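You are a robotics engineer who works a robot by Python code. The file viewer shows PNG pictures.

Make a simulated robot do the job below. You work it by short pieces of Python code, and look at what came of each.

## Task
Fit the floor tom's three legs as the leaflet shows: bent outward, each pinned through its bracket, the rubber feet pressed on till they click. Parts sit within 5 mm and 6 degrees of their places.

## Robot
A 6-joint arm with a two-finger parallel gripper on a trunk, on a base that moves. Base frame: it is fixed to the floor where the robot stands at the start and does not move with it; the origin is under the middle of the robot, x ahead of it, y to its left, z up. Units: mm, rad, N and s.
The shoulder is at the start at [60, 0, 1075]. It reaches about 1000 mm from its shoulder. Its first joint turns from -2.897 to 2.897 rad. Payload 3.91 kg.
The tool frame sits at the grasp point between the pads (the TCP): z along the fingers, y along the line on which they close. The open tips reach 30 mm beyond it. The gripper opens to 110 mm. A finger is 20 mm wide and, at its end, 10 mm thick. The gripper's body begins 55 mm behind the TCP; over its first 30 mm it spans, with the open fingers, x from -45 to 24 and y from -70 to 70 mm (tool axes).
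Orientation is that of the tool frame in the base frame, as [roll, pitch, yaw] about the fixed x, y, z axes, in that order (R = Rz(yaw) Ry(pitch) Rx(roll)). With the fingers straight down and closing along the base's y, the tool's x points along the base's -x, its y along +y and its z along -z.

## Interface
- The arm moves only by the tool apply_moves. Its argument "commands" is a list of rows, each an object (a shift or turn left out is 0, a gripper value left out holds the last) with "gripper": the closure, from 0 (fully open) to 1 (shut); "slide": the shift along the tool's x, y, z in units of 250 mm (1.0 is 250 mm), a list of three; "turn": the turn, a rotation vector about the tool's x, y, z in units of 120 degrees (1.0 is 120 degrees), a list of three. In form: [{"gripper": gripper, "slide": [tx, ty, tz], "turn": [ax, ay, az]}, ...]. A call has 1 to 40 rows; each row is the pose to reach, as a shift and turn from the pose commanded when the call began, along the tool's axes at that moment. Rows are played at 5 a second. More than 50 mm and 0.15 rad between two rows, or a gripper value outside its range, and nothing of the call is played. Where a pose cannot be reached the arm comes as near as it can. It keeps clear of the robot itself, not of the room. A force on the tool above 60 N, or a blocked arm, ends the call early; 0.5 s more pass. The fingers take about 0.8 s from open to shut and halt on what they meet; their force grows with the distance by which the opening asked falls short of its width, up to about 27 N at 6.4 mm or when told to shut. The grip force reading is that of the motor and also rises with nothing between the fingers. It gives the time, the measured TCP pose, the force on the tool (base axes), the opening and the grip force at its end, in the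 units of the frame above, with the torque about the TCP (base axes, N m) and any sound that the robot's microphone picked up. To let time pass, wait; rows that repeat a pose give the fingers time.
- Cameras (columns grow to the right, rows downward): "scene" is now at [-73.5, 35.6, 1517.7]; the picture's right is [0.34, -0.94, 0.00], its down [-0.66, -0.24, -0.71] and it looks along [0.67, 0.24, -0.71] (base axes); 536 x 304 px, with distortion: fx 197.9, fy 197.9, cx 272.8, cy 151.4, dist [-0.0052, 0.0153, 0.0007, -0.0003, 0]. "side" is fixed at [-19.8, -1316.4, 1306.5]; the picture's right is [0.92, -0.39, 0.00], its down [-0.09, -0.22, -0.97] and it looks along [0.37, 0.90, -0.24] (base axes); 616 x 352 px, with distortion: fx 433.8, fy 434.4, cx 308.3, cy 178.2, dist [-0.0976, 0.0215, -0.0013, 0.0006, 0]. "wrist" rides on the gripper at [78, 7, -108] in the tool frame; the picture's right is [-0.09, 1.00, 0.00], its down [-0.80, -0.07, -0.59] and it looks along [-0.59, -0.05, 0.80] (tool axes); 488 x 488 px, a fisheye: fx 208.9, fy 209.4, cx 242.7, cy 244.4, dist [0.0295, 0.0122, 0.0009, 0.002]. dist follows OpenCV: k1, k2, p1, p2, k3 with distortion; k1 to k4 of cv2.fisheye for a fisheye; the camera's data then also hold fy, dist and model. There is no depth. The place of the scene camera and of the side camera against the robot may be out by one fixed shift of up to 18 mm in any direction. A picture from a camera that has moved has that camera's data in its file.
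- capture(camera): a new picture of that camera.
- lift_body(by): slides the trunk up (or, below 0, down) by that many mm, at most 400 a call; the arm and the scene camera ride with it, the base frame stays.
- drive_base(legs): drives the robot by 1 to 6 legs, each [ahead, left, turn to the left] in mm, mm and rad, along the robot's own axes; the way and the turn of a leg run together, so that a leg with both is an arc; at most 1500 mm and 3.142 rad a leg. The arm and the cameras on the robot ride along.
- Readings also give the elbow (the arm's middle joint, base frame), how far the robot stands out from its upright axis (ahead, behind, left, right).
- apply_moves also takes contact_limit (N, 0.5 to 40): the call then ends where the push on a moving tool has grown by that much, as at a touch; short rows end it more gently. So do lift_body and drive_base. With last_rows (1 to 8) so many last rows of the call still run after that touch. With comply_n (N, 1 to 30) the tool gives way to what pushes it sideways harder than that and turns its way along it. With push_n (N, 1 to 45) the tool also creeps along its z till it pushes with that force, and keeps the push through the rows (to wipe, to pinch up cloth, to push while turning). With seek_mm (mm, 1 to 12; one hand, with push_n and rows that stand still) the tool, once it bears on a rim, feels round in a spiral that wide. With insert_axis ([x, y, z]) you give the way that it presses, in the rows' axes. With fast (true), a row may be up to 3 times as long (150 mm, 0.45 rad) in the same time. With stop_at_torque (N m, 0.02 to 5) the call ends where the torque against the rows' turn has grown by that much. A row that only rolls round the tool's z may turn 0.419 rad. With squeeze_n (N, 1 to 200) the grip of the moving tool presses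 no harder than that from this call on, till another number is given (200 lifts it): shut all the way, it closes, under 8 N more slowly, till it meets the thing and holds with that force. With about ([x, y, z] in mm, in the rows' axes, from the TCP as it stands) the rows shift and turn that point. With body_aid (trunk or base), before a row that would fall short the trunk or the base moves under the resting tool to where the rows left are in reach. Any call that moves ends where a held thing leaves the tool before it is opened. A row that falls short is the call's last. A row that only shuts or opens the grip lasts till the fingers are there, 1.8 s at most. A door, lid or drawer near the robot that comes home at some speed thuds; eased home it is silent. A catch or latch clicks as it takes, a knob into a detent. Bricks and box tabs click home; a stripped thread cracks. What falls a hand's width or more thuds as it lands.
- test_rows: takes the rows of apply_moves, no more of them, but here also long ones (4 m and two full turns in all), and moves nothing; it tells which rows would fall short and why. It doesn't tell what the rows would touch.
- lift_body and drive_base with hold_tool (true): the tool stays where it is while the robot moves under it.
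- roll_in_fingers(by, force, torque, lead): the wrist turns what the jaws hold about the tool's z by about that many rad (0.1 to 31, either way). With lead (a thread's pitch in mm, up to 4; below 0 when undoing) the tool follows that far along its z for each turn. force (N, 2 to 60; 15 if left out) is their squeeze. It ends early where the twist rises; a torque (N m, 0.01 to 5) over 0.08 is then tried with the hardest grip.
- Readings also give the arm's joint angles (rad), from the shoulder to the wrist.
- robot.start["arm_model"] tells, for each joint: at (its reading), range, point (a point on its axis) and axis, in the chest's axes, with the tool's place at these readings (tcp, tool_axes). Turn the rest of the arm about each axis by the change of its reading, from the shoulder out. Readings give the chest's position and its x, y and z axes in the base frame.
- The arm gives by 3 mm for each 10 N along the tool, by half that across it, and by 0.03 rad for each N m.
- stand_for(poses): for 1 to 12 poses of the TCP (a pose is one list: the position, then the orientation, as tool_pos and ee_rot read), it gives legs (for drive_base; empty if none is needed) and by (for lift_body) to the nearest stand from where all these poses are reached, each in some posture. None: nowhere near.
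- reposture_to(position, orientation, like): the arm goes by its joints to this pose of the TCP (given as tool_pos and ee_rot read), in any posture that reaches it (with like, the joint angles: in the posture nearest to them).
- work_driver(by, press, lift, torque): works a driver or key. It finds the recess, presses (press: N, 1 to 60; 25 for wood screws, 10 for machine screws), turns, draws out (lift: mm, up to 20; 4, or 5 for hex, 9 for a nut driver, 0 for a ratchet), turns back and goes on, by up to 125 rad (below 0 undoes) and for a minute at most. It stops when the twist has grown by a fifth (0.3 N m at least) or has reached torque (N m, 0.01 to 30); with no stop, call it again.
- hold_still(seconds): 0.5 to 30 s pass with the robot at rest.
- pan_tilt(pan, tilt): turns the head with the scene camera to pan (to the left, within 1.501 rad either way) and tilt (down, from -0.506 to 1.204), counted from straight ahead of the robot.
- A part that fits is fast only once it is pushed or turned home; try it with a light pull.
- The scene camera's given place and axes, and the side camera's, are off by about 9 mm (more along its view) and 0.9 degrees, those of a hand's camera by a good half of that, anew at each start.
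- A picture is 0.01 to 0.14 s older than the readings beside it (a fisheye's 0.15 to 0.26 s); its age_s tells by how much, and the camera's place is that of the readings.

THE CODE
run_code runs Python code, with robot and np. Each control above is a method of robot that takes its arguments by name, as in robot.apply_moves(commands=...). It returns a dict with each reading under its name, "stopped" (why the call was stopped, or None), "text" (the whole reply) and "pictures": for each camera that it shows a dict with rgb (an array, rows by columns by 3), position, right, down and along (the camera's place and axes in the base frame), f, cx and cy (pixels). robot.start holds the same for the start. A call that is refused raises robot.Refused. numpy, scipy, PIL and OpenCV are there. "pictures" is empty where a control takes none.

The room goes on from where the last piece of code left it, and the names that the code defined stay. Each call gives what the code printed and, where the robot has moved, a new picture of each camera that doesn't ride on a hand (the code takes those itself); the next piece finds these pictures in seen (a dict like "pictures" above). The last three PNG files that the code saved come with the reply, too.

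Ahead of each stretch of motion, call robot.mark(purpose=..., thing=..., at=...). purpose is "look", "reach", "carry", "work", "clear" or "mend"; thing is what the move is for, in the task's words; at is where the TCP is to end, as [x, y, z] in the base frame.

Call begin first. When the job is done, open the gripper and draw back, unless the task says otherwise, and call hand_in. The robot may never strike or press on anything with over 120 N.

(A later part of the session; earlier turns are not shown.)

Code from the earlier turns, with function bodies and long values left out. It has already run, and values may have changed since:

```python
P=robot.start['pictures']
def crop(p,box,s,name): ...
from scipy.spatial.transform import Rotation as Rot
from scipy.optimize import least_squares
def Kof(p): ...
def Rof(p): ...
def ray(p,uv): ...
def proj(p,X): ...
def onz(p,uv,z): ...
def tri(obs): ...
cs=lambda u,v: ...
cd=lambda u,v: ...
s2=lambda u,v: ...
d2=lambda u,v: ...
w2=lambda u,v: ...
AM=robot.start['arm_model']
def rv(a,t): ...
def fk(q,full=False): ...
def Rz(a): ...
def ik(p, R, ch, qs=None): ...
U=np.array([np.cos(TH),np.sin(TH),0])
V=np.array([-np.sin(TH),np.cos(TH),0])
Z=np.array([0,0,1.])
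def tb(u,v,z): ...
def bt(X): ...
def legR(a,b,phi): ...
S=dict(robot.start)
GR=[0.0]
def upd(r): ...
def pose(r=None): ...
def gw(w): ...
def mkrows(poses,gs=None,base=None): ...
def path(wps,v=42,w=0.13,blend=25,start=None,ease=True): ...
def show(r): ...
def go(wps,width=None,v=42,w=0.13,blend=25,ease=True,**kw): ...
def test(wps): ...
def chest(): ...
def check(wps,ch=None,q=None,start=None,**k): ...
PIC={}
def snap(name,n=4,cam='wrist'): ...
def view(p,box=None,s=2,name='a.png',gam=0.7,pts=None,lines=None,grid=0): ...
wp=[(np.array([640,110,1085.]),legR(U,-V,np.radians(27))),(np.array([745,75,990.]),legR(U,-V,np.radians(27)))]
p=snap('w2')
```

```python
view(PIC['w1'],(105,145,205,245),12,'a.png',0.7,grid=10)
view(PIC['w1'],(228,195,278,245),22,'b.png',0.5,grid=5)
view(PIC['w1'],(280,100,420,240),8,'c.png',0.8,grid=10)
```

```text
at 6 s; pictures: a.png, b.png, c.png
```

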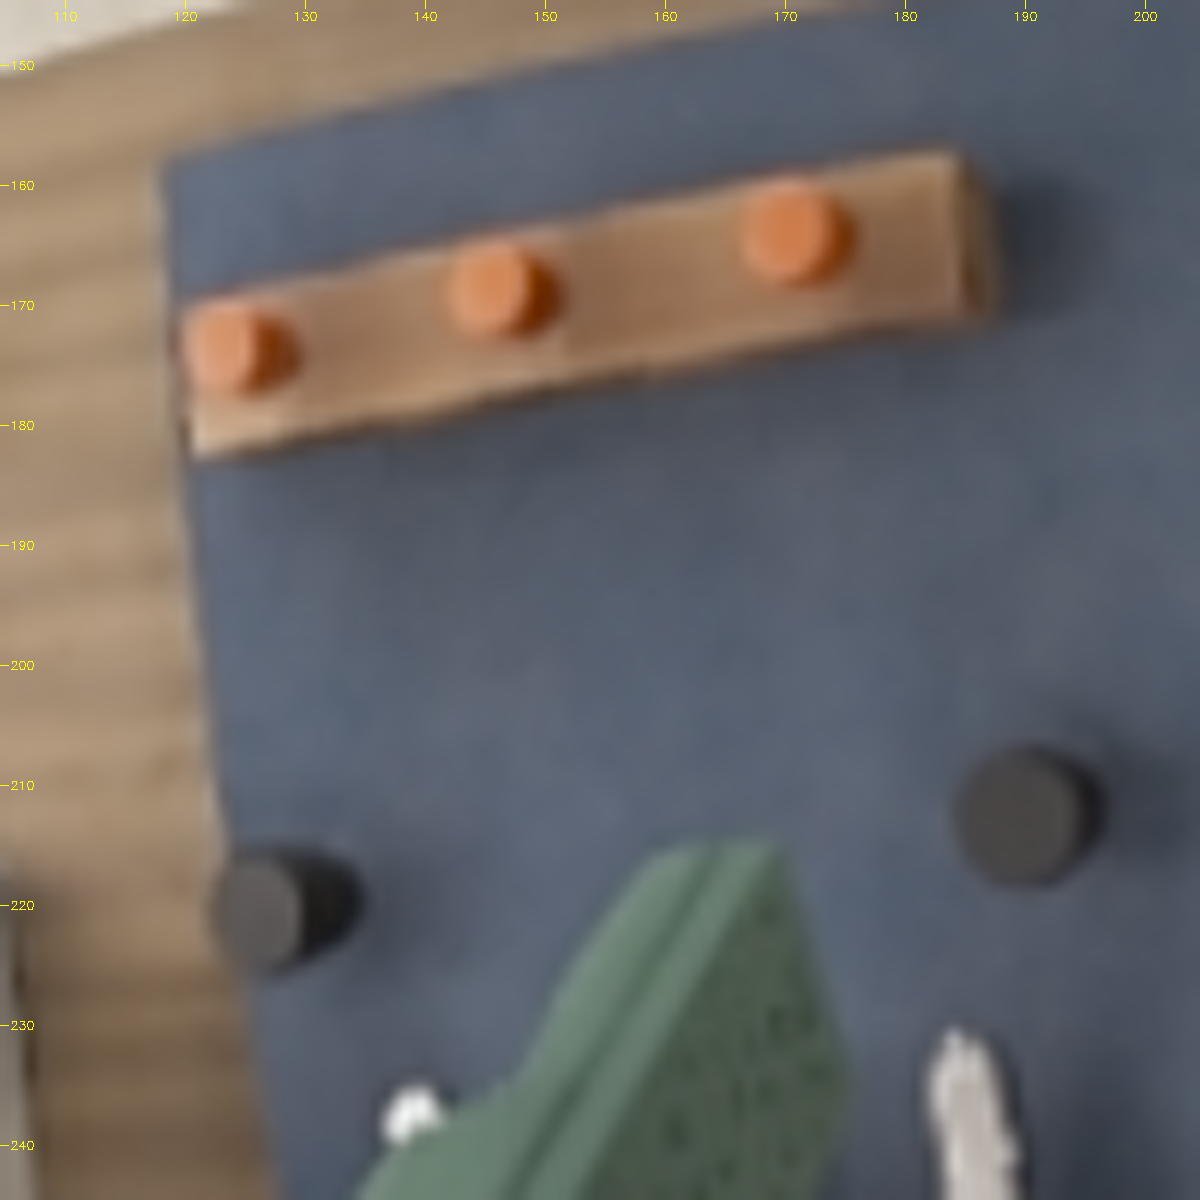

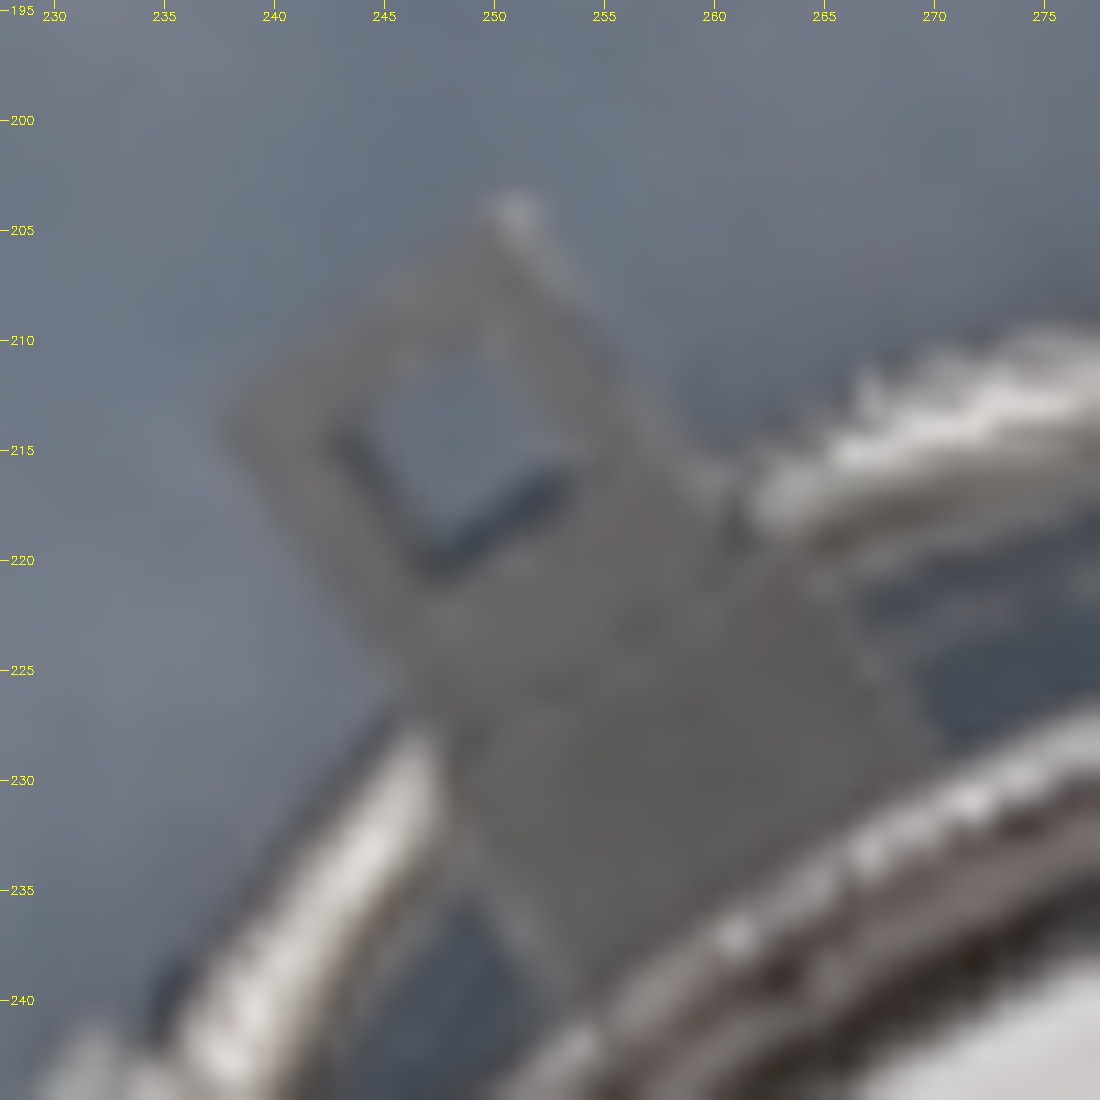

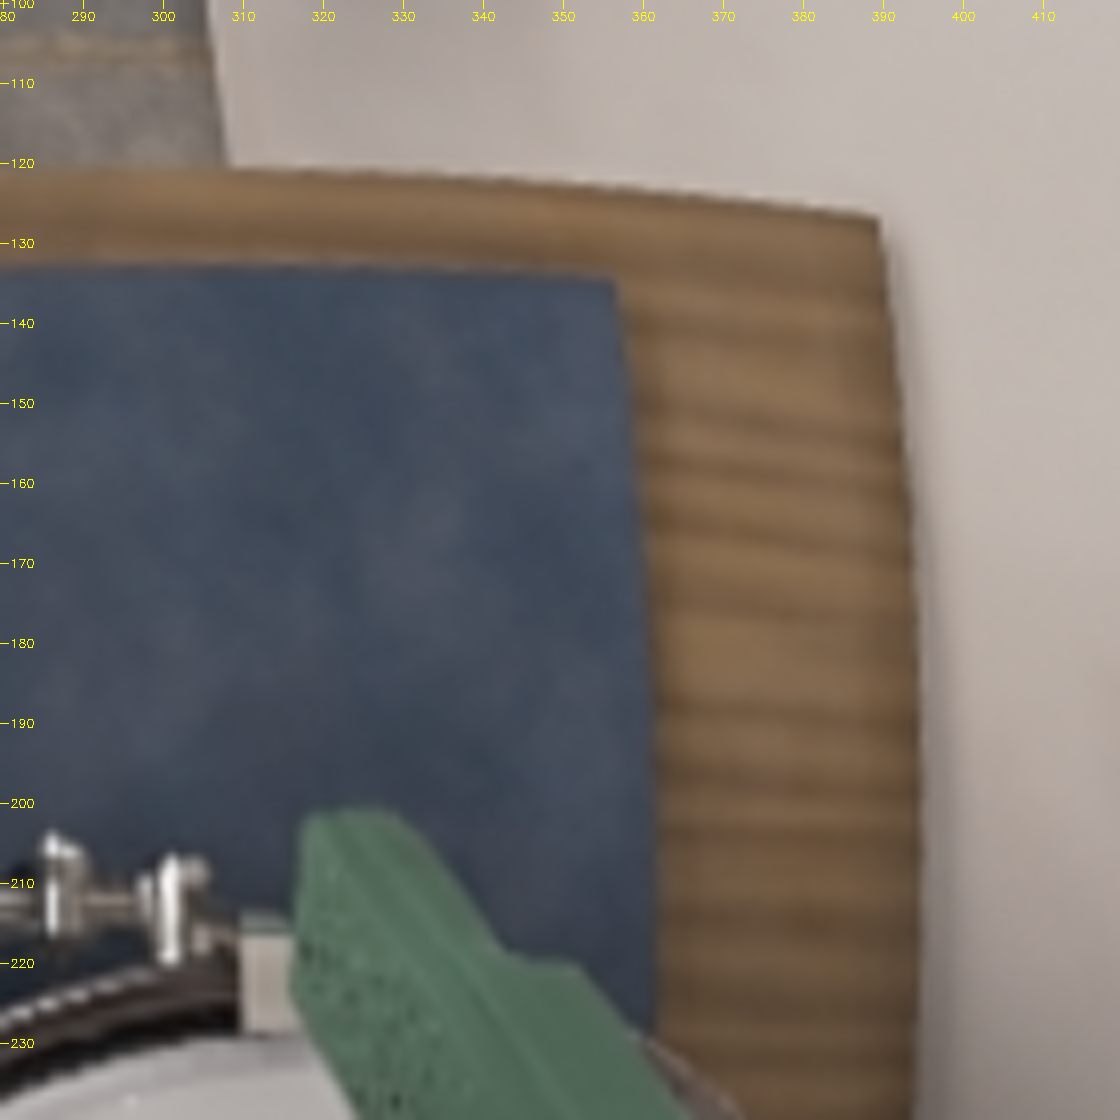

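```python
def px(box,s): return lambda u,v:np.array([(u+.5)/s-.5+box[0],(v+.5)/s-.5+box[1]])
P['wrist']['tool']=pose(robot.start);PIC['w0']=P['wrist'];PIC['s0']=P['scene'];PIC['d0']=P['side']
for n in ('w0','w1','w2'):
    p=PIC[n];t,R=p['tool'];print(n,R.T@(p['position']-t),(R.T@Rof(p)).T.ravel())
p=PIC['w1'];t,R=p['tool'];CP0=R.T@(p['position']-t);CR0=R.T@Rof(p)
print(proj(p,[t+R@np.array(x) for x in [(10,-55,30),(-10,-55,30),(10,55,30),(-10,55,30),(10,-65,30),(10,65,30)]]))
OBS={}
def ob(name,pic,uv): OBS.setdefault(name,{})[pic]=np.array(uv,float)
f=px((105,145),12)
for n,uv in dict(pin1=(788,231),pin2=(491,288),pin3=(221,347),footA=(1016,817),footB=(258,912),mat_nr=(160,162),hold_fr=(193,459),hold_fl=(962,321),hold_nl=(957,150)).items(): ob(n,'w1',f(*uv))
f=px((135,30),10)
for n,uv in dict(pin1=(898,168),pin2=(556,222),pin3=(231,296),footA=(1111,731),footB=(155,883),mat_nr=(128,293),hold_fr=(150,459),hold_fl=(1060,298),hold_nl=(1050,177)).items(): ob(n,'w2',f(*uv))
f=px((228,195),22)
for n,uv in dict(h1a=(318,432),h1b=(432,588),h1c=(590,485),o1a=(205,415),o1b=(512,200)).items(): ob(n,'w1',f(*uv))
f=px((325,30),14)
for n,uv in dict(h1a=(464,241),h1b=(568,364),h1c=(660,318),o1a=(366,214),o1b=(563,139)).items(): ob(n,'w2',f(*uv))
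ob('col1','w1',px((170,190),11)(190,701));ob('col1','w2',px((135,90),7)(734,452))
ob('mat_nl','w1',px((280,100),8)(617,280));ob('mat_nl','s0',cs(88,775));ob('mat_nl','w0',w2(566,401))
ob('tab_nl','w1',px((280,100),8)(880,217));ob('tab_nl','s0',s2(463,499));ob('tab_nl','d0',d2(461,462))
f=px((260,135),10)
for n,uv in dict(pin1=(181,817),pin2=(270,868),pin3=(365,921),footA=(416,799),footB=(687,933),footC=(947,657),mat_nr=(285,1152)).items(): ob(n,'d0',f(*uv))
ob('footC','w2',px((135,90),7)(1017,1212))
f=px((225,95),10)
for n,uv in dict(footA=(837,791),footC=(791,412),col1=(880,652),col2=(1001,661)).items(): ob(n,'s0',f(*uv))
ob('col2','w2',px((135,90),7)(468,481))
TOOLOBS=[]
CAL={'w':np.zeros(6),'s':np.zeros(6),'d':np.zeros(6)}
def cam(n,cal=None):
    cal=cal or CAL;p=dict(PIC[n]);c=cal[n[0]];dR=Rot.from_rotvec(c[3:]).as_matrix()
    if n[0]=='w':
        t,R=p['tool'];pos=t+R@(CP0+c[:3]);M=R@dR@CR0
    else: pos=np.array(p['position'])+c[:3];M=dR@Rof(p)
    p['position']=pos;p['right'],p['down'],p['along']=M.T
    return p
PIC['wT']=dict(PIC['w1']);PIC['wT']['tool']=(np.zeros(3),np.eye(3))
PTS={}
def BA(verbose=True,extra=None):
    names=[n for n in OBS if len(OBS[n])>1]
    x0=np.r_[CAL['w'],CAL['s'],CAL['d'],np.concatenate([tri([(cam(k),uv) for k,uv in OBS[n].items()])[0] for n in names])]
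    pics=sorted({k for n in names for k in OBS[n]})
    idx={k:[i for i,n in enumerate(names) if k in OBS[n]] for k in pics}
    uvs={k:np.array([OBS[names[i]][k] for i in idx[k]]) for k in pics}
    def res(x):
        cal={'w':x[:6],'s':x[6:12],'d':x[12:18]};X=x[18:].reshape(-1,3);r=[]
        for k in pics: r.append(((proj(cam(k,cal),X[idx[k]])-uvs[k])/0.45).ravel())
        cT=cam('wT',cal)
        for Xt,uv,sg in TOOLOBS: r.append((proj(cT,Xt)-uv)/sg)
        r+= [x[:3]/3.5,x[3:6]/0.006,x[6:9]/9,x[9:12]/0.01,x[12:15]/9,x[15:18]/0.01]
        D=dict(zip(names,X))
        for grp in (['pin1','pin2','pin3'],['footA','footB','footC'],['mat_nr','mat_nl'],['hold_fr','hold_fl','hold_nl'],['col1','col2','col3'],[n for n in names if n[0] in 'ho' and n[1] in '123']):
            z=np.array([D[g][2] for g in grp if g in D]);r.append((z-z.mean())/0.3)
        return np.concatenate(r)
    s=least_squares(res,x0,x_scale='jac',loss='soft_l1',f_scale=2);x=s.x
    CAL.update(w=x[:6],s=x[6:12],d=x[12:18]);PTS.update(zip(names,x[18:].reshape(-1,3)))
    sg=np.sqrt(np.diag(np.linalg.inv(s.jac.T@s.jac)))
    print('cost',s.cost,'n',len(s.fun)-len(x));print(CAL,sg[:6])
    if verbose:
        for n in names: print(n,PTS[n].round(1),bt(PTS[n])[:2].round(1),{k:(proj(cam(k),PTS[n])-uv).round(1).tolist() for k,uv in OBS[n].items()})
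BA()
print(proj(cam('wT'),[(10,-55,30),(-10,-55,30),(10,55,30),(-10,55,30),(10,-65,30),(10,65,30)]))
```

```text
w0 [  79.096    5.897 -107.377] [-0.086  0.996  0.    -0.802 -0.069 -0.593 -0.591 -0.051  0.805]
w1 [  80.383    7.657 -109.016] [-0.088  0.996  0.001 -0.801 -0.07  -0.594 -0.592 -0.053  0.804]
w2 [  79.981    7.074 -109.375] [-0.091  0.996  0.002 -0.801 -0.072 -0.594 -0.591 -0.055  0.805]
[[170.962 216.397]
 [177.327 237.36 ]
 [313.274 205.251]
 [311.053 227.583]
 [159.556 217.717]
 [325.547 204.749]]
cost 10.784949336070738 n 59
{'w': array([-1.374, -0.066,  0.725, -0.004, -0.001,  0.012]), 's': array([ 0.022, -6.535, 10.21 , -0.003, -0.003, -0.006]), 'd': array([ 1.754, 10.334, -4.837,  0.01 ,  0.002, -0.   ])} [3.102 3.232 3.119 0.004 0.003 0.001]
pin1 [420.5  16.6 834.8] [416.7 -58.8] {'w1': [-0.2, -0.1], 'w2': [0.2, 0.0], 'd0': [0.1, 0.2]}
pin2 [430.8 -41.7 834.8] [ 416.4 -118.1] {'w1': [-0.0, 0.0], 'w2': [0.0, 0.0], 'd0': [-0.0, -0.1]}
pin3 [ 440.8 -100.7  834.8] [ 415.7 -177.9] {'w1': [0.1, 0.0], 'w2': [-0.1, 0.0], 'd0': [-0.1, -0.1]}
footA [523.6  61.1 814.8] [526.1 -33.4] {'w1': [0.1, -0.1], 'w2': [-0.0, -0.0], 'd0': [0.1, -0.0], 's0': [0.0, -0.0]}
footB [ 551.7 -102.   814.8] [ 524.6 -199. ] {'w1': [-0.0, 0.0], 'w2': [-0.0, 0.1], 'd0': [-0.3, -0.1]}
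mat_nr [ 394.2 -155.6  784.7] [ 360.1 -223.6] {'w1': [0.1, -0.3], 'w2': [0.1, 0.2], 'd0': [0.3, 0.2]}
hold_fr [ 460.9 -121.3  814.1] [ 431.8 -201.8] {'w1': [-0.2, -0.1], 'w2': [0.1, 0.1]}
hold_fl [433.3  44.  814.2] [434.2 -34.2] {'w1': [-0.1, -0.3], 'w2': [0.1, 0.3]}
hold_nl [402.7  39.6 814.1] [403.2 -33.1] {'w1': [-0.4, 0.2], 'w2': [0.3, -0.2]}
h1a [506.5 182.3 961.2] [530.9  88.8] {'w1': [0.3, -0.0], 'w2': [-0.2, 0.1]}
h1b [516.1 190.5 961.2] [541.8  95.1] {'w1': [0.2, 0.1], 'w2': [-0.2, -0.1]}
h1c [508.1 199.5 961.2] [535.5 105.4] {'w1': [-0.2, -0.2], 'w2': [0.1, 0.2]}
o1a [506.2 174.5 961.1] [529.3  81.2] {'w1': [-0.0, 0.1], 'w2': [0.0, -0.1]}
o1b [490.6 192.8 961.1] [517.1 101.9] {'w1': [-0.2, 0.1], 'w2': [0.2, -0.1]}
col1 [615.1  60.1 818.4] [615.9 -50.8] {'w1': [0.1, 0.0], 'w2': [-0.1, -0.1], 's0': [-0.0, -0.3]}
mat_nl [293.  434.2 784.6] [365.9 374.9] {'w1': [0.2, -0.3], 's0': [-0.1, -0.4], 'w0': [-0.2, 0.2]}
tab_nl [240.  541.7 770.6] [333. 490.] {'w1': [-0.0, 0.0], 's0': [-0.1, 0.3], 'd0': [0.2, -0.2]}
footC [779.4 141.5 814.8] [792.1  -0.1] {'d0': [-0.4, 0.0], 'w2': [-0.1, 0.1], 's0': [0.0, 0.1]}
col2 [625.6   1.5 818.4] [ 615.8 -110.4] {'s0': [0.2, 0.2], 'w2': [0.1, 0.1]}
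[[170.758 216.003]
 [177.437 237.096]
 [314.069 203.024]
 [312.088 225.632]
 [159.3   217.49 ]
 [326.424 202.389]]
at 6 s; pictures: none, as the robot has not moved
```

```python
CP0=np.array([78,7.2,-108.3]);CR0=np.array(AM['tool_axes'])@Rof(PIC['w0'])
CR0=Rot.from_matrix([PIC[n]['tool'][1].T@Rof(PIC[n]) for n in('w0','w1','w2')]).mean().as_matrix()
def ctool(p):
    R=Rof(p)@CR0.T;return np.array(p['position'])-R@CP0,R
for n in ('w0','w1','w2'): PIC[n]['rtool']=PIC[n]['tool'];PIC[n]['tool']=ctool(PIC[n])
TH=np.radians(9.8);U=np.array([np.cos(TH),np.sin(TH),0]);V=np.array([-np.sin(TH),np.cos(TH),0])
BA()
c=cam('w1');print('wall',bt(onz(c,[(308.4,120.5),(305.3,100),(297.5,55)],0)))
print('wall',bt(onz(cam('w0'),[w2(556,285),w2(520,150),w2(493,40)],0)), bt(onz(cam('s0'),[s2(545,643),s2(506,755)],0)))
print('table edge',bt(onz(c,[(394.5,200),(393.5,170),(308.4,120.5),(200,127.5)],772)))
c=cam('w2');f=px((135,90),7);zl=PTS['col1'][2]-3
for uv in [(720,252),(733,429),(735,476),(742,540),(765,860),(633,1050),(641,1180),(649,1265),(462,279),(505,885),(383,1080),(407,1276),(224,321),(226,520),(254,850),(695,340),(753,340),(730,780),(789,780)]: print(uv,bt(onz(c,f(*uv),zl)).round(1))
print('drum',bt(tri([(cam('s0'),cs(486,212)),(cam('d0'),cd(582,148))])[0]))
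zb=PTS['h1a'][2];f=px((225,95),10)
print('B2',bt(onz(cam('s0'),f(123,268),zb)),'B1',bt(onz(cam('s0'),f(567,505),zb)))
print('corner wall',bt(tri([(cam('s0'),s2(578,262)),(cam('w2'),(1165/2.6,835/2.6))])[0]))
p=snap('s2',6,'scene');view(p,(225,90,305,180),13,'a.png',0.6,grid=10)
p=snap('d2',6,'side');view(p,(265,85,395,215),9,'b.png',0.6,grid=10)
view(PIC['w2'],(330,180,488,350),7,'c.png',0.6,grid=10)
```

```text
cost 12.20202680448361 n 59
{'w': array([-1.479,  0.158,  1.102, -0.003, -0.005,  0.013]), 's': array([ 1.202, -6.394,  9.074, -0.003, -0.004, -0.008]), 'd': array([ 0.472, 10.869, -4.5  ,  0.01 ,  0.002, -0.002])} [3.123 3.24  3.142 0.004 0.004 0.001]
pin1 [422.   16.5 834.3] [418.6 -55.6] {'w1': [-0.3, -0.0], 'w2': [0.2, -0.0], 'd0': [0.1, 0.2]}
pin2 [432.  -41.9 834.3] [ 418.6 -114.8] {'w1': [-0.1, 0.0], 'w2': [0.0, 0.0], 'd0': [-0.0, -0.1]}
pin3 [ 441.8 -100.9  834.3] [ 418.2 -174.7] {'w1': [0.1, -0.0], 'w2': [-0.1, 0.1], 'd0': [-0.2, -0.1]}
footA [525.1  60.6 814.4] [527.7 -29.7] {'w1': [-0.0, -0.0], 'w2': [0.1, -0.1], 'd0': [0.2, -0.1], 's0': [-0.0, -0.0]}
footB [ 552.7 -102.8  814.4] [ 527.2 -195.3] {'w1': [-0.1, -0.1], 'w2': [0.0, 0.2], 'd0': [-0.3, -0.0]}
mat_nr [ 395.3 -155.7  784.4] [ 363.1 -220.7] {'w1': [0.0, -0.4], 'w2': [0.1, 0.2], 'd0': [0.3, 0.2]}
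hold_fr [ 461.8 -121.9  813.3] [ 434.3 -198.7] {'w1': [-0.2, -0.2], 'w2': [0.2, 0.3]}
hold_fl [434.7  43.7 813.3] [435.8 -30.9] {'w1': [-0.1, -0.2], 'w2': [0.1, 0.3]}
hold_nl [404.1  39.3 813.2] [404.9 -30. ] {'w1': [-0.4, 0.2], 'w2': [0.3, -0.3]}
h1a [507.6 182.3 959.7] [531.2  93.2] {'w1': [0.3, 0.0], 'w2': [-0.3, 0.0]}
h1b [517.2 190.5 959.6] [542.1  99.7] {'w1': [0.2, 0.1], 'w2': [-0.2, -0.1]}
h1c [509.2 199.5 959.6] [535.7 110. ] {'w1': [-0.2, -0.2], 'w2': [0.1, 0.2]}
o1a [507.3 174.4 959.6] [529.6  85.6] {'w1': [0.0, 0.1], 'w2': [-0.0, -0.1]}
o1b [491.6 192.8 959.5] [517.3 106.3] {'w1': [-0.2, 0.1], 'w2': [0.2, -0.2]}
col1 [616.6  59.3 817.9] [617.7 -46.5] {'w1': [-0.0, -0.0], 'w2': [-0.0, -0.0], 's0': [-0.1, -0.3]}
mat_nl [295.1 433.3 784.3] [364.5 376.8] {'w1': [-0.0, -0.4], 's0': [-0.0, -0.4], 'w0': [0.1, 0.2]}
tab_nl [242.3 541.1 770.1] [330.9 491.9] {'w1': [-0.0, 0.0], 's0': [-0.1, 0.3], 'd0': [0.2, -0.2]}
footC [781.2 140.  814.4] [793.6   5. ] {'d0': [-0.3, 0.0], 'w2': [-0.0, 0.1], 's0': [0.1, 0.1]}
col2 [626.8   0.4 817.9] [ 617.7 -106.3] {'s0': [0.2, 0.3], 'w2': [0.1, 0.1]}
wall [[  46.845  499.74     0.   ]
 [ -94.438  498.071    0.   ]
 [-444.054  497.287    0.   ]]
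wall [[ 333.328  490.745    0.   ]
 [-107.485  483.685    0.   ]
 [-460.907  498.839    0.   ]] [[339.125 499.544   0.   ]
 [ 81.622 502.412   0.   ]]
table edge [[527.979 489.715 772.   ]
 [448.725 489.553 772.   ]
 [330.112 259.506 772.   ]
 [327.407   2.031 772.   ]]
(720, 252) [568.5 -46.1 814.9]
(733, 429) [611.6 -46.4 814.9]
(735, 476) [622.5 -46.8 814.9]
(742, 540) [637.3 -46.4 814.9]
(765, 860) [709.1 -46.9 814.9]
(633, 1050) [749.4 -80.1 814.9]
(641, 1180) [779.6 -81.1 814.9]
(649, 1265) [800.1 -81.2 814.9]
(462, 279) [ 567.4 -105.7  814.9]
(505, 885) [ 709.7 -105.9  814.9]
(383, 1080) [ 752.  -139.8  814.9]
(407, 1276) [ 799.7 -140.1  814.9]
(224, 321) [ 567.3 -164.6  814.9]
(226, 520) [ 617.1 -166.2  814.9]
(254, 850) [ 695.7 -165.5  814.9]
(695, 340) [589.6 -53.3 814.9]
(753, 340) [590.8 -40.4 814.9]
(730, 780) [690.8 -53.3 814.9]
(789, 780) [691.8 -40.3 814.9]
drum [ 663.764  176.48  1021.107]
B2 [672.524 335.087 959.654] B1 [542.36  102.592 959.654]
corner wall [1026.102  496.734  798.403]
at 6 s; pictures: a.png, b.png, c.png
```

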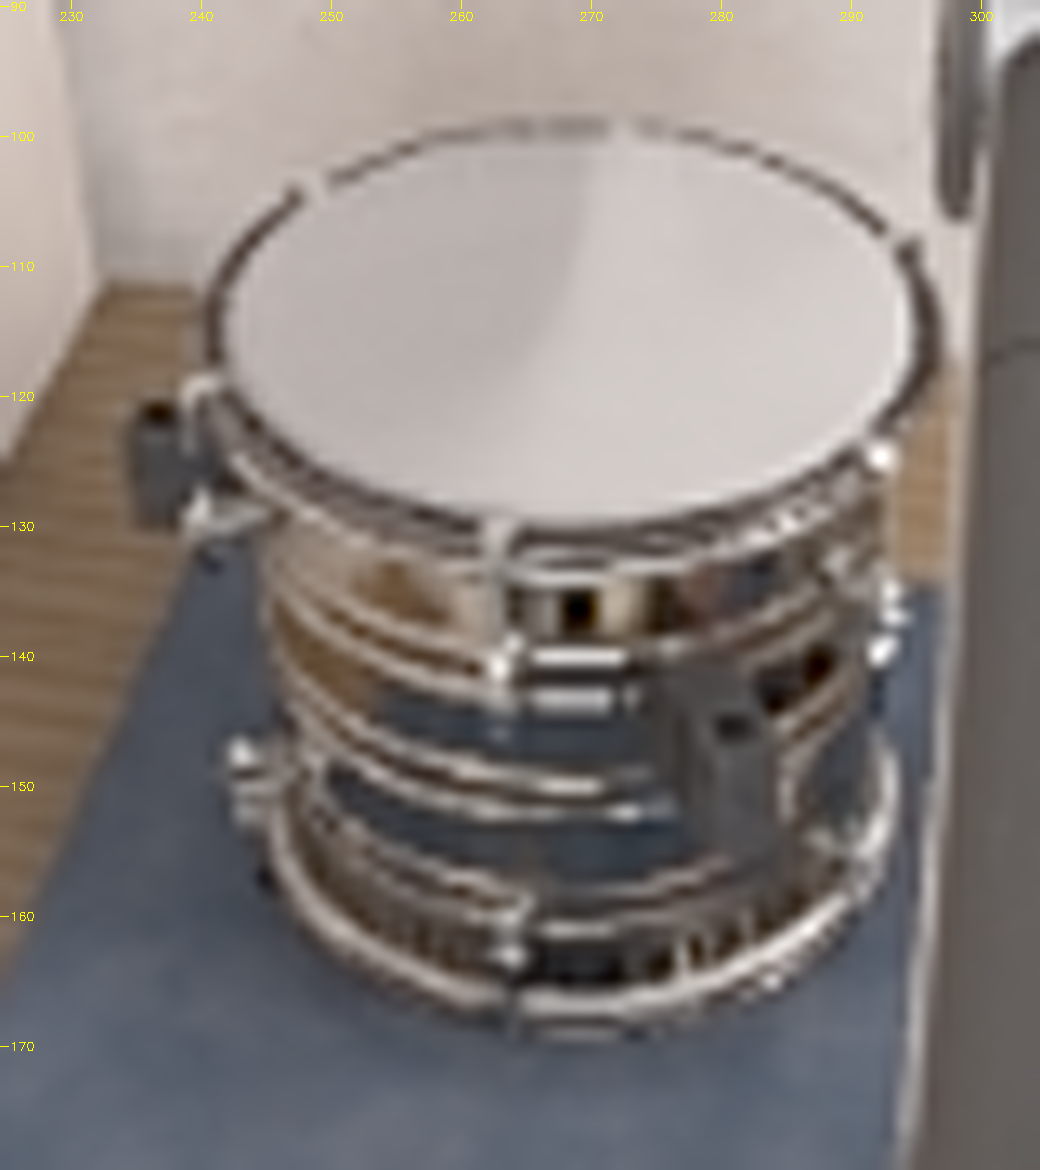

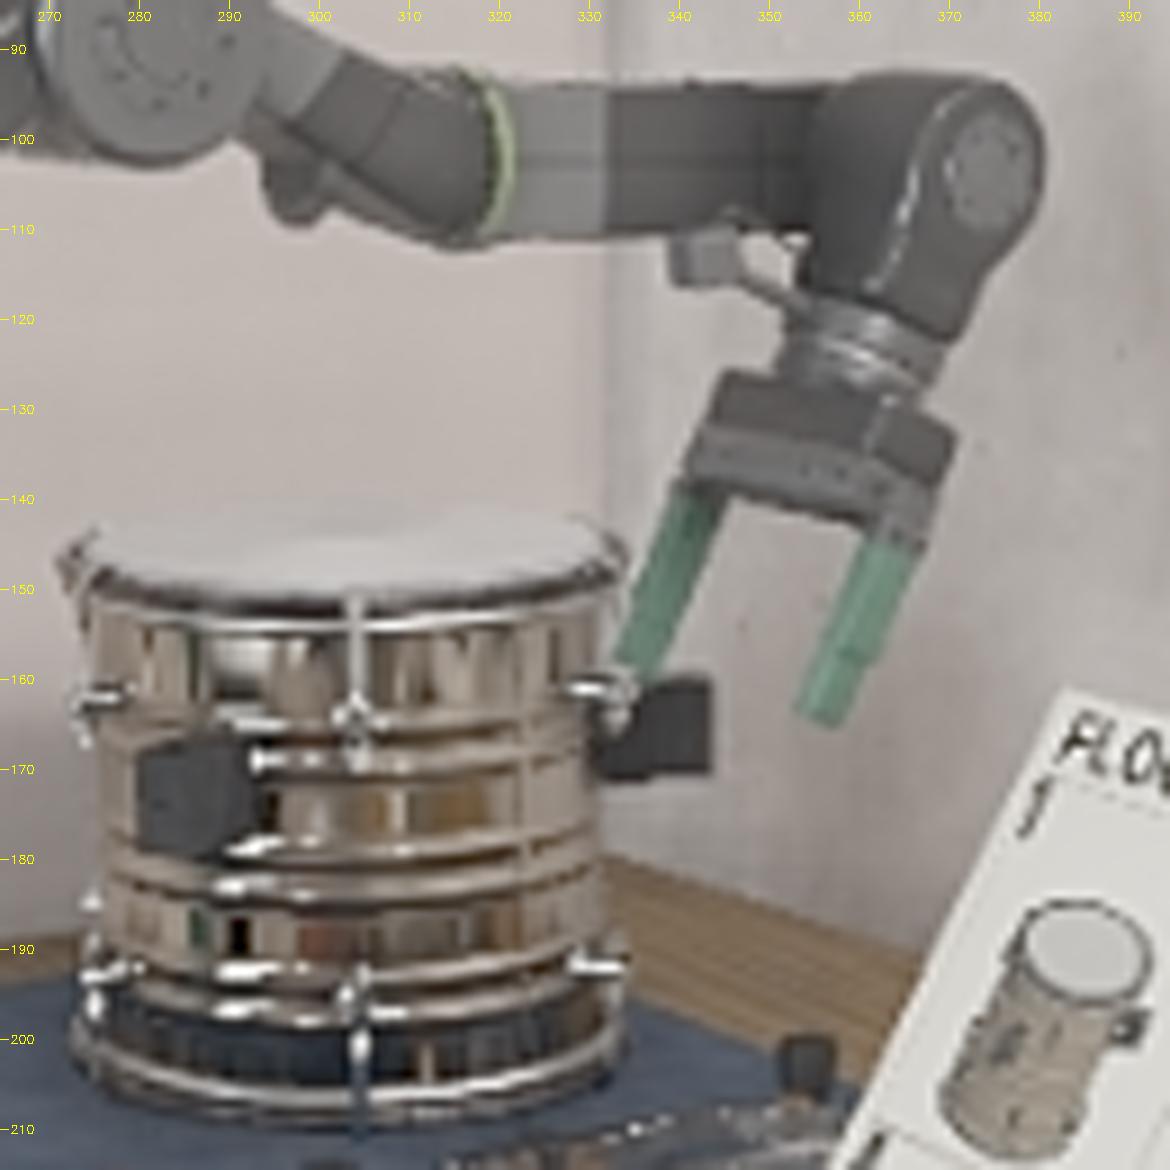

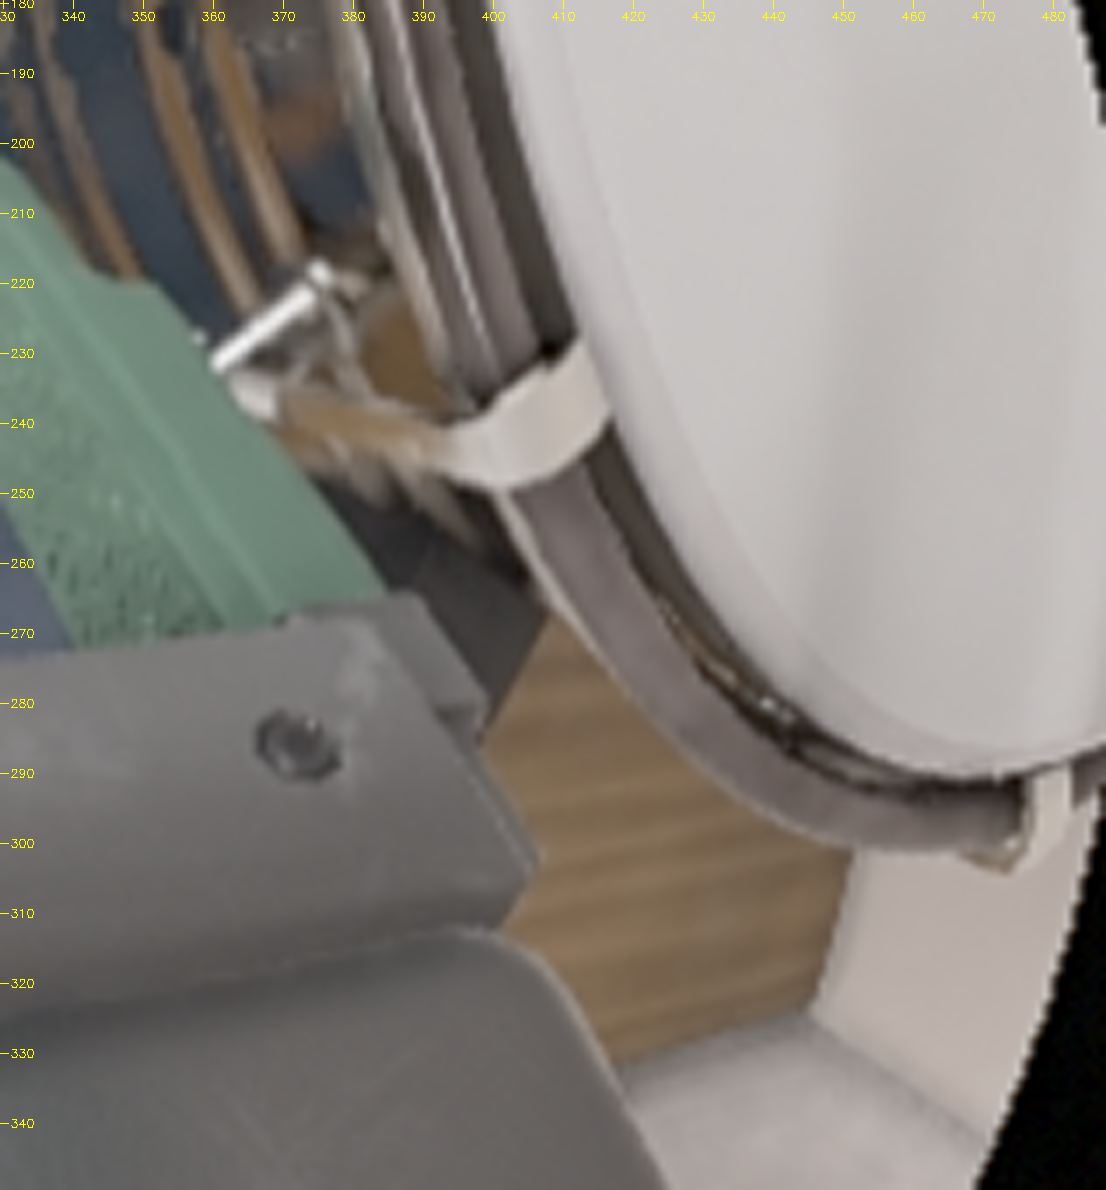

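```python
CUR=[PIC['w2']['tool']]
def sense():
    r=robot.capture(camera='wrist');CUR[0]=ctool(r['pictures']['wrist'])
def pose(r=None): return CUR[0][0].copy(),CUR[0][1].copy()
def snap(name,n=4,cam='wrist'):
    rs=[robot.capture(camera=cam) for i in range(n+1)][1:]
    p=dict(rs[-1]['pictures'][cam]);p['av']=np.mean([r['pictures'][cam]['rgb'].astype(float) for r in rs],0);p['rgb']=p['av'].round().astype(np.uint8)
    if cam=='wrist': CUR[0]=ctool(p)
    p['tool']=pose();p['S']=dict(S);PIC[name]=p;return p
def check(wps,ch=None,q=None,start=None,**k):
    q=np.array(S['joint angles']) if q is None else q;ch=chest() if ch is None else ch;ms=[];dm=0
    for p,R in path(wps,start=start,**k):
        q2,m=ik(p,R,ch,q);dm=max(dm,np.abs(q2-q).max());q=q2;ms.append(m)
    print('rows',len(ms),'min margin',round(min(ms),2),'max step',round(dm,2),'end q',q);return q,min(ms)
def go(wps,width=None,v=42,w=0.13,blend=25,ease=True,force=False,**kw):
    ps=path(wps,v,w,blend,ease=ease);gs=None
    tr=robot.test_rows(commands=mkrows(ps[::-1][::1+len(ps)//41][::-1]))['text']
    if 'every row is in reach' not in tr:
        print(tr)
        if not force: raise RuntimeError('not moved')
    if width is not None: gs=GR[0]+(gw(width)-GR[0])*np.minimum(1,np.arange(1,len(ps)+1)/max(1,min(5,len(ps)*0.6)));GR[0]=gw(width)
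    for i in range(0,len(ps),40):
        r=upd(robot.apply_moves(commands=mkrows(ps[i:i+40],None if gs is None else np.clip(gs[i:i+40],0,1)),**kw));sense()
        if r['stopped']: break
    show(r);p,R=pose();print('   err',(p-wps[-1][0]).round(1),np.degrees(Rot.from_matrix(R@wps[-1][1].T).as_rotvec()).round(2))
    return r
PHI=np.radians(28);Rg=legR(U,-V,PHI)
G1=tb(679.5,-46.5,809)-16*Rg[:,2]
wp=[(G1+48*Z,Rg)]
check(wp+[(G1,Rg)])
robot.mark(purpose='reach',thing='first leg',at=G1.tolist())
go(wp,width=42)
p=snap('w3');view(cam('w3'),s=2.6,pts=list(PTS.values()))
view(cam('w3'),(110,40,370,290),5,'b.png',grid=10)
```

```text
rows 7 min margin 0.03 max step 0.09 end q [-0.214  1.392  0.     0.608  0.019  1.63   0.038]
t 8.5 stop: None | pos [686.5, 71.3, 869.4] F [0.3, -1.0, 0.4] T [0.0, 0.0, 0.0] w 41.6 0.0 q [-0.209, 1.316, 0.0, 0.627, 0.021, 1.681, 0.038]
   > joints allow a turn about the tool's z of: [2.967, -2.967]
   err [ 1.2  0.5 -0.8] [ 0.21 -0.22 -0.17]
at 9 s; pictures: scene, side, a.png, b.png
```

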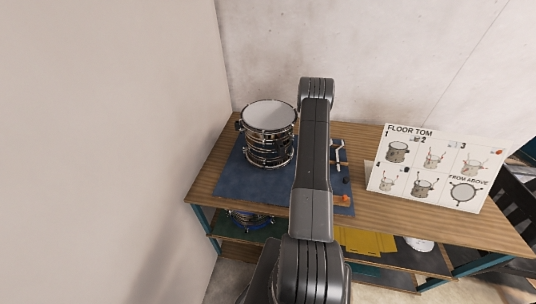

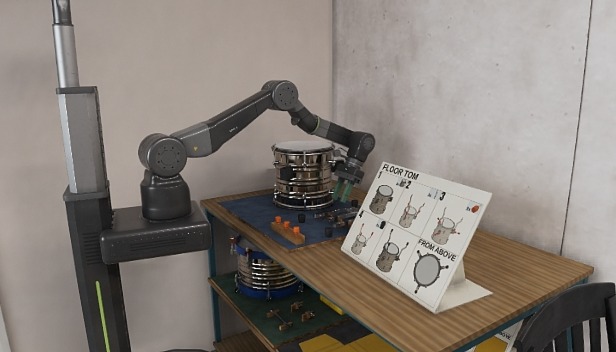

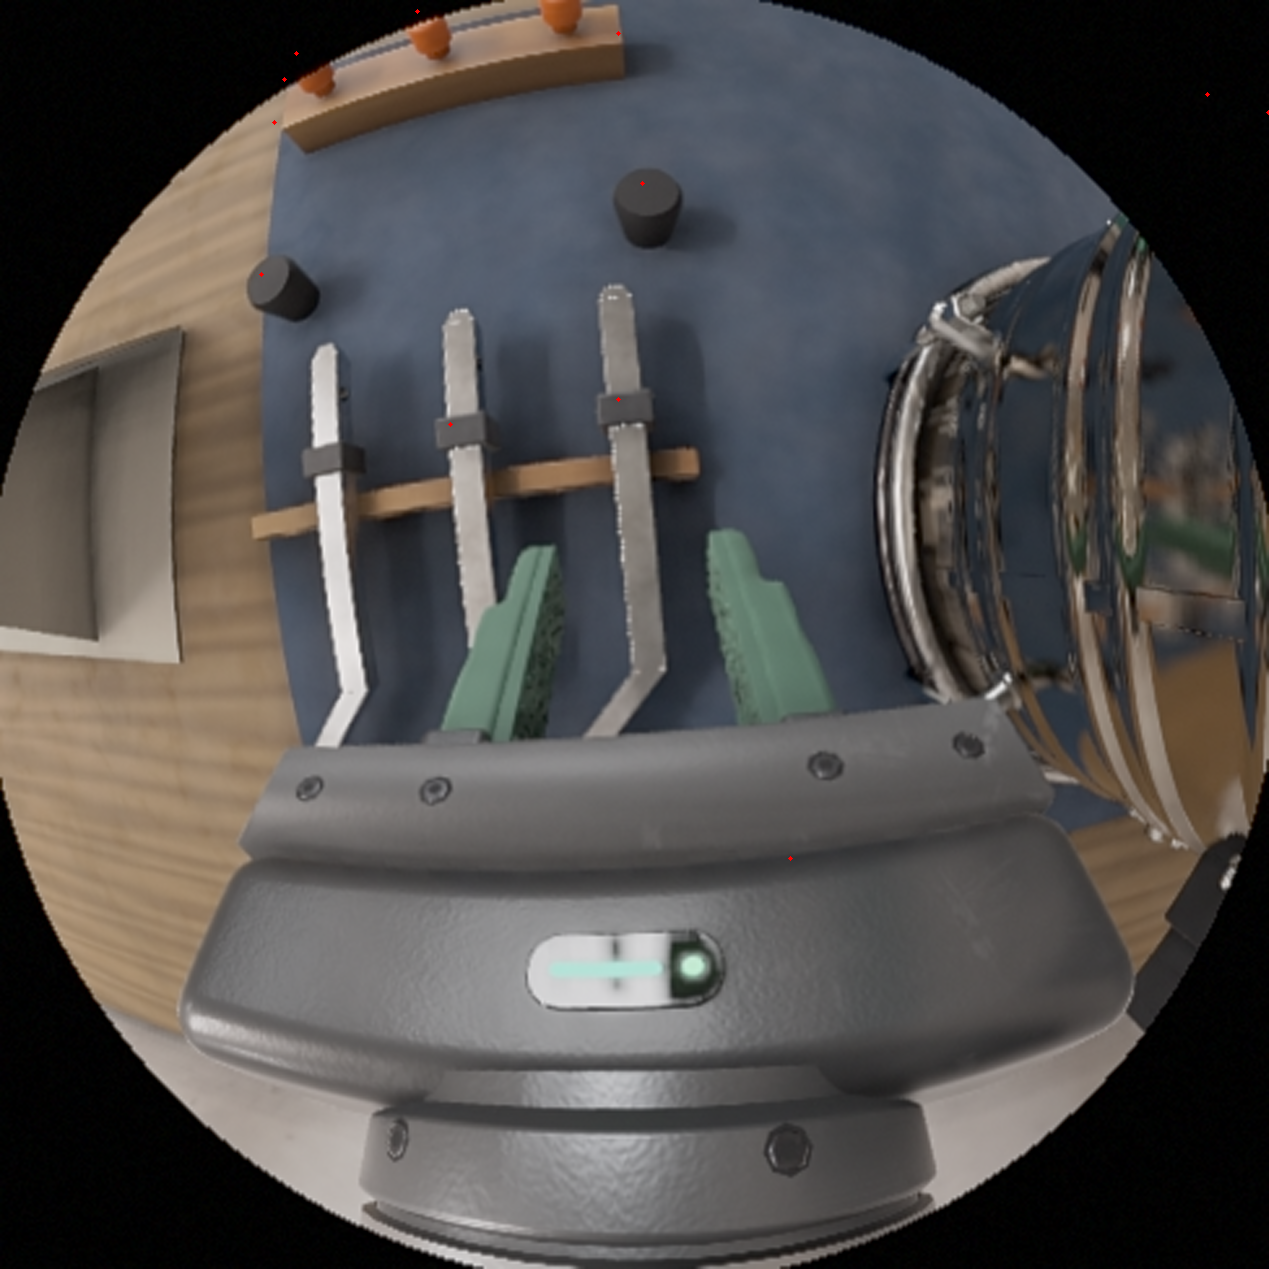

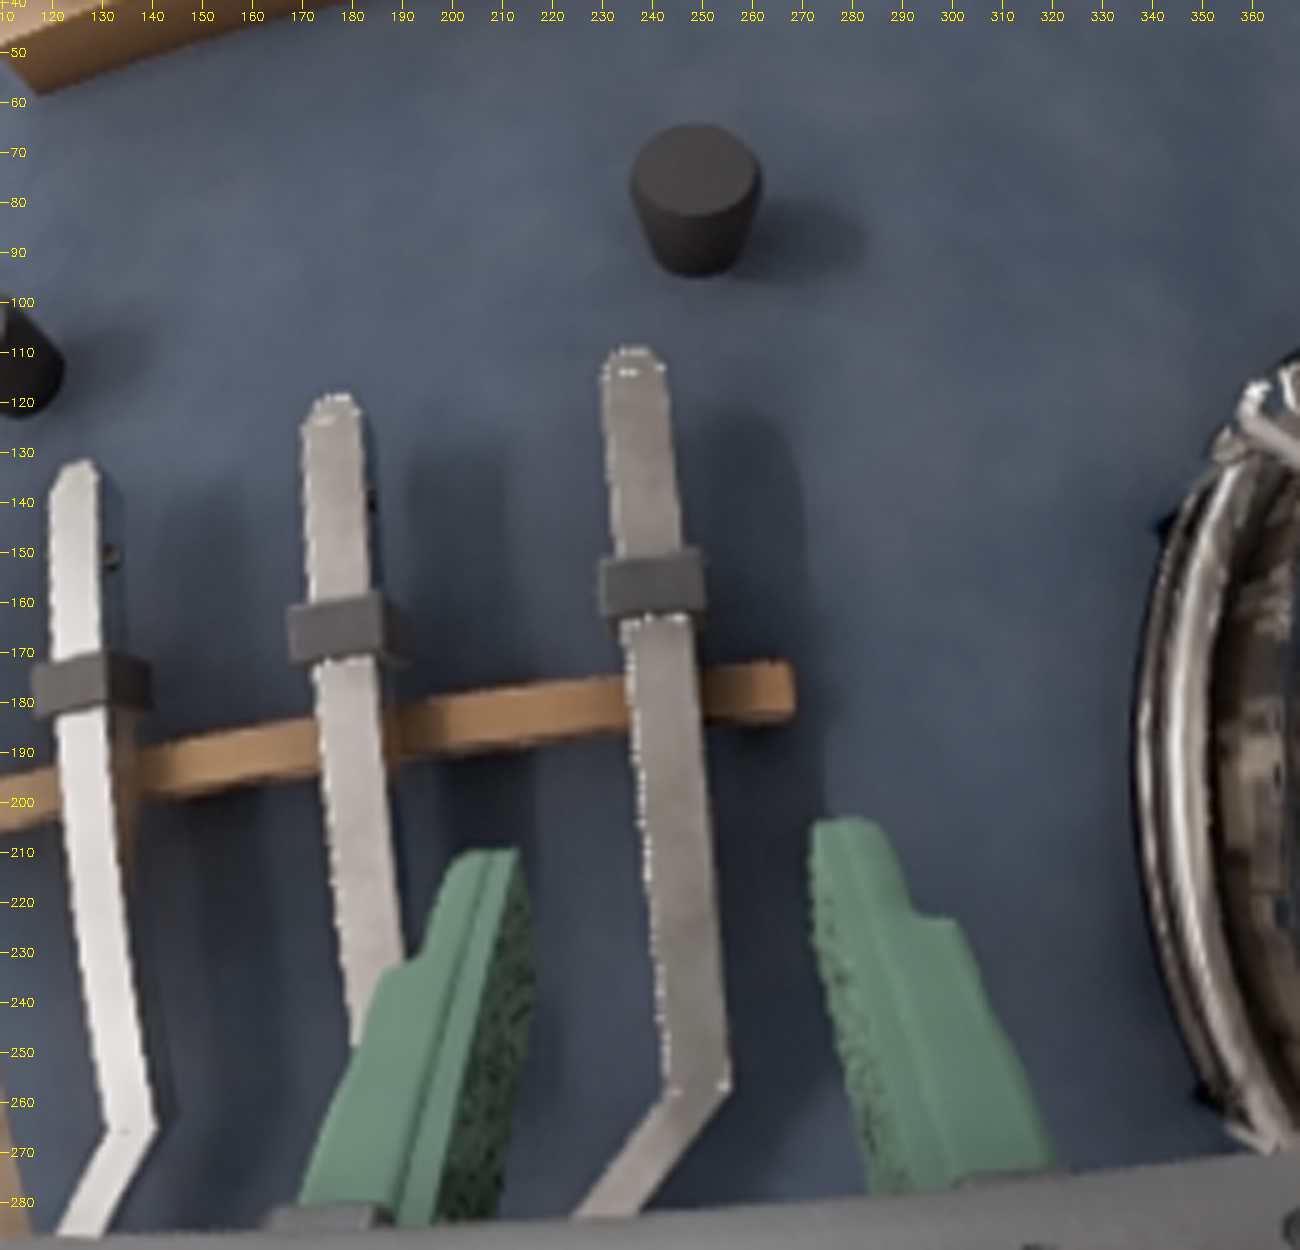

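```python
f=px((110,40),5)
for n,uv in dict(footA=(696,169),col1=(651,584),col2=(336,629),col3=(68,686),bend1=(697,1090),tip1=(633,347),tip2=(336,393),tip3=(83,459),rack_l=(793,686)).items(): ob(n,'w3',f(*uv))
f=px((135,90),7)
for n,uv in dict(col3=(222,521),bend1=(767,868),tip1=(720,251),tip2=(463,279),tip3=(228,320),rack_l=(853,539)).items(): ob(n,'w2',f(*uv))
f=px((170,190),11)
for n,uv in dict(tip1=(167,449),rack_l=(345,762)).items(): ob(n,'w1',f(*uv))
f=px((0,0),2.6)
ob('footB','w3',f(268,282));ob('hold_fl','w3',f(623,42));ob('hold_fr','w3',f(282,130));ob('leaf_a','w3',f(184,327));ob('leaf_b','w3',f(181,663))
ob('leaf_a','w2',f(307,331));ob('leaf_b','w2',f(297,571));ob('leaf_a','w1',f(274,563))
BA()
for n in ('w1','w2','w3'):
    print(n,PIC[n]['tool'][0],PIC[n]['age_s'])
print(S['chest position'],S['chest axes'],S['robot x, y, heading'])
pp,RR=fk(np.array(S['joint angles']));print(np.array(S['chest axes']).T@pp+S['chest position'],S['tool_pos'])
```

```text
cost 54.29880097868741 n 86
{'w': array([ 6.94 , -4.795, -1.616, -0.019, -0.021,  0.015]), 's': array([-1.147, -6.362, 15.643,  0.003, -0.001, -0.014]), 'd': array([-5.384, 11.199, -2.21 ,  0.012,  0.006, -0.007])} [4.028 4.009 3.2   0.002 0.002 0.001]
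pin1 [420.7  18.  836. ] [417.6 -53.9] {'w1': [-0.2, 0.0], 'w2': [0.2, 0.0], 'd0': [0.0, 0.3]}
pin2 [430.6 -40.1 835.9] [ 417.5 -112.8] {'w1': [-0.0, 0.1], 'w2': [-0.0, -0.0], 'd0': [-0.1, 0.0]}
pin3 [440.3 -98.7 835.9] [ 417.1 -172.2] {'w1': [0.1, 0.2], 'w2': [-0.2, -0.0], 'd0': [-0.3, -0.1]}
footA [524.   61.2 815.4] [526.8 -28.9] {'w1': [0.2, -0.4], 'w2': [-0.1, 0.6], 'd0': [0.1, 0.2], 's0': [0.0, 0.1], 'w3': [0.0, -0.1]}
footB [ 551.7 -101.4  815.3] [ 526.4 -193.9] {'w1': [0.3, 0.2], 'w2': [0.3, 1.0], 'd0': [-0.3, 0.0], 'w3': [-0.6, -0.6]}
mat_nr [ 394.5 -151.4  785.8] [ 363.  -216.3] {'w1': [-0.0, -0.1], 'w2': [0.0, -0.1], 'd0': [0.3, -0.1]}
hold_fr [ 460.3 -120.   811.6] [ 433.2 -196.6] {'w1': [0.4, 0.1], 'w2': [0.5, 1.1], 'w3': [-1.0, -1.0]}
hold_fl [432.7  44.9 811.8] [434.  -29.4] {'w1': [0.2, -0.6], 'w2': [-0.1, 1.1], 'w3': [-0.1, -0.1]}
hold_nl [401.6  40.8 811.7] [402.7 -28.2] {'w1': [-0.1, -0.3], 'w2': [0.1, 0.3]}
h1a [506.  180.9 965.2] [529.4  92.1] {'w1': [0.2, -0.0], 'w2': [-0.2, 0.1]}
h1b [515.6 189.  965.2] [540.3  98.5] {'w1': [0.2, -0.0], 'w2': [-0.2, 0.1]}
h1c [507.7 198.2 965.2] [534.  108.9] {'w1': [-0.2, -0.3], 'w2': [0.1, 0.3]}
o1a [505.7 173.  965.1] [527.8  84.4] {'w1': [-0.1, 0.1], 'w2': [0.1, -0.1]}
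o1b [490.2 191.5 965.1] [515.6 105.3] {'w1': [-0.3, 0.1], 'w2': [0.3, -0.2]}
col1 [615.7  58.9 819.9] [616.8 -46.8] {'w1': [0.2, -0.6], 'w2': [-0.2, 0.5], 's0': [0.1, -0.3], 'w3': [0.1, -0.1]}
mat_nl [297.3 439.2 785.9] [367.8 382.2] {'w1': [-0.3, 0.1], 's0': [0.1, -0.5], 'w0': [0.2, -0.6]}
tab_nl [243.9 548.9 772.9] [333.8 499.4] {'w1': [-0.2, 0.1], 's0': [-0.3, 0.3], 'd0': [0.3, -0.3]}
footC [782.7 139.9 815.4] [795.1   4.6] {'d0': [0.1, -0.0], 'w2': [0.0, 0.0], 's0': [0.0, 0.1]}
col2 [625.4   0.6 819.9] [ 616.3 -105.8] {'s0': [0.2, 0.2], 'w2': [0.6, 0.4], 'w3': [-0.3, -0.2]}
col3 [635.1 -57.8 819.8] [ 616. -165.] {'w3': [-0.4, -0.1], 'w2': [0.7, 0.2]}
bend1 [707.9  73.6 815.6] [710.1 -47.9] {'w3': [0.2, -0.0], 'w2': [-0.3, 0.0]}
tip1 [565.6  51.5 813.8] [566.2 -45.5] {'w3': [-0.1, -0.3], 'w2': [0.0, 0.5], 'w1': [0.2, -0.0]}
tip2 [569.4 -11.6 800.5] [ 559.1 -108.4] {'w3': [0.0, -0.1], 'w2': [-0.1, 0.1]}
tip3 [580.9 -70.2 803.8] [ 560.5 -168. ] {'w3': [0.0, -0.2], 'w2': [-0.1, 0.4]}
rack_l [630.6  86.9 806.5] [636.2 -21.7] {'w3': [0.5, 0.1], 'w2': [-0.3, 0.2], 'w1': [-0.9, -0.6]}
leaf_a [ 546.6 -195.7  777.3] [ 505.3 -285.9] {'w3': [-0.8, 0.0], 'w2': [0.5, 0.3], 'w1': [0.5, -0.7]}
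leaf_b [ 737.  -191.5  774. ] [ 693.7 -314.2] {'w3': [-0.1, -0.2], 'w2': [0.2, 0.3]}
w1 [ 510.161  190.189 1129.844] 0.239
w2 [ 719.414   82.013 1010.467] 0.237
w3 [686.096  71.611 870.319] 0.24
[1.7, -0.3, 1074.9] [[1.0, 0.0, -0.0023], [0.0, 1.0, -0.0005], [0.0023, 0.0005, 1.0]] [-1.6, 0.1, -0.001]
[685.806  69.24  869.525] [686.5, 71.3, 869.4]
at 9 s; pictures: none, as the robot has not moved
```

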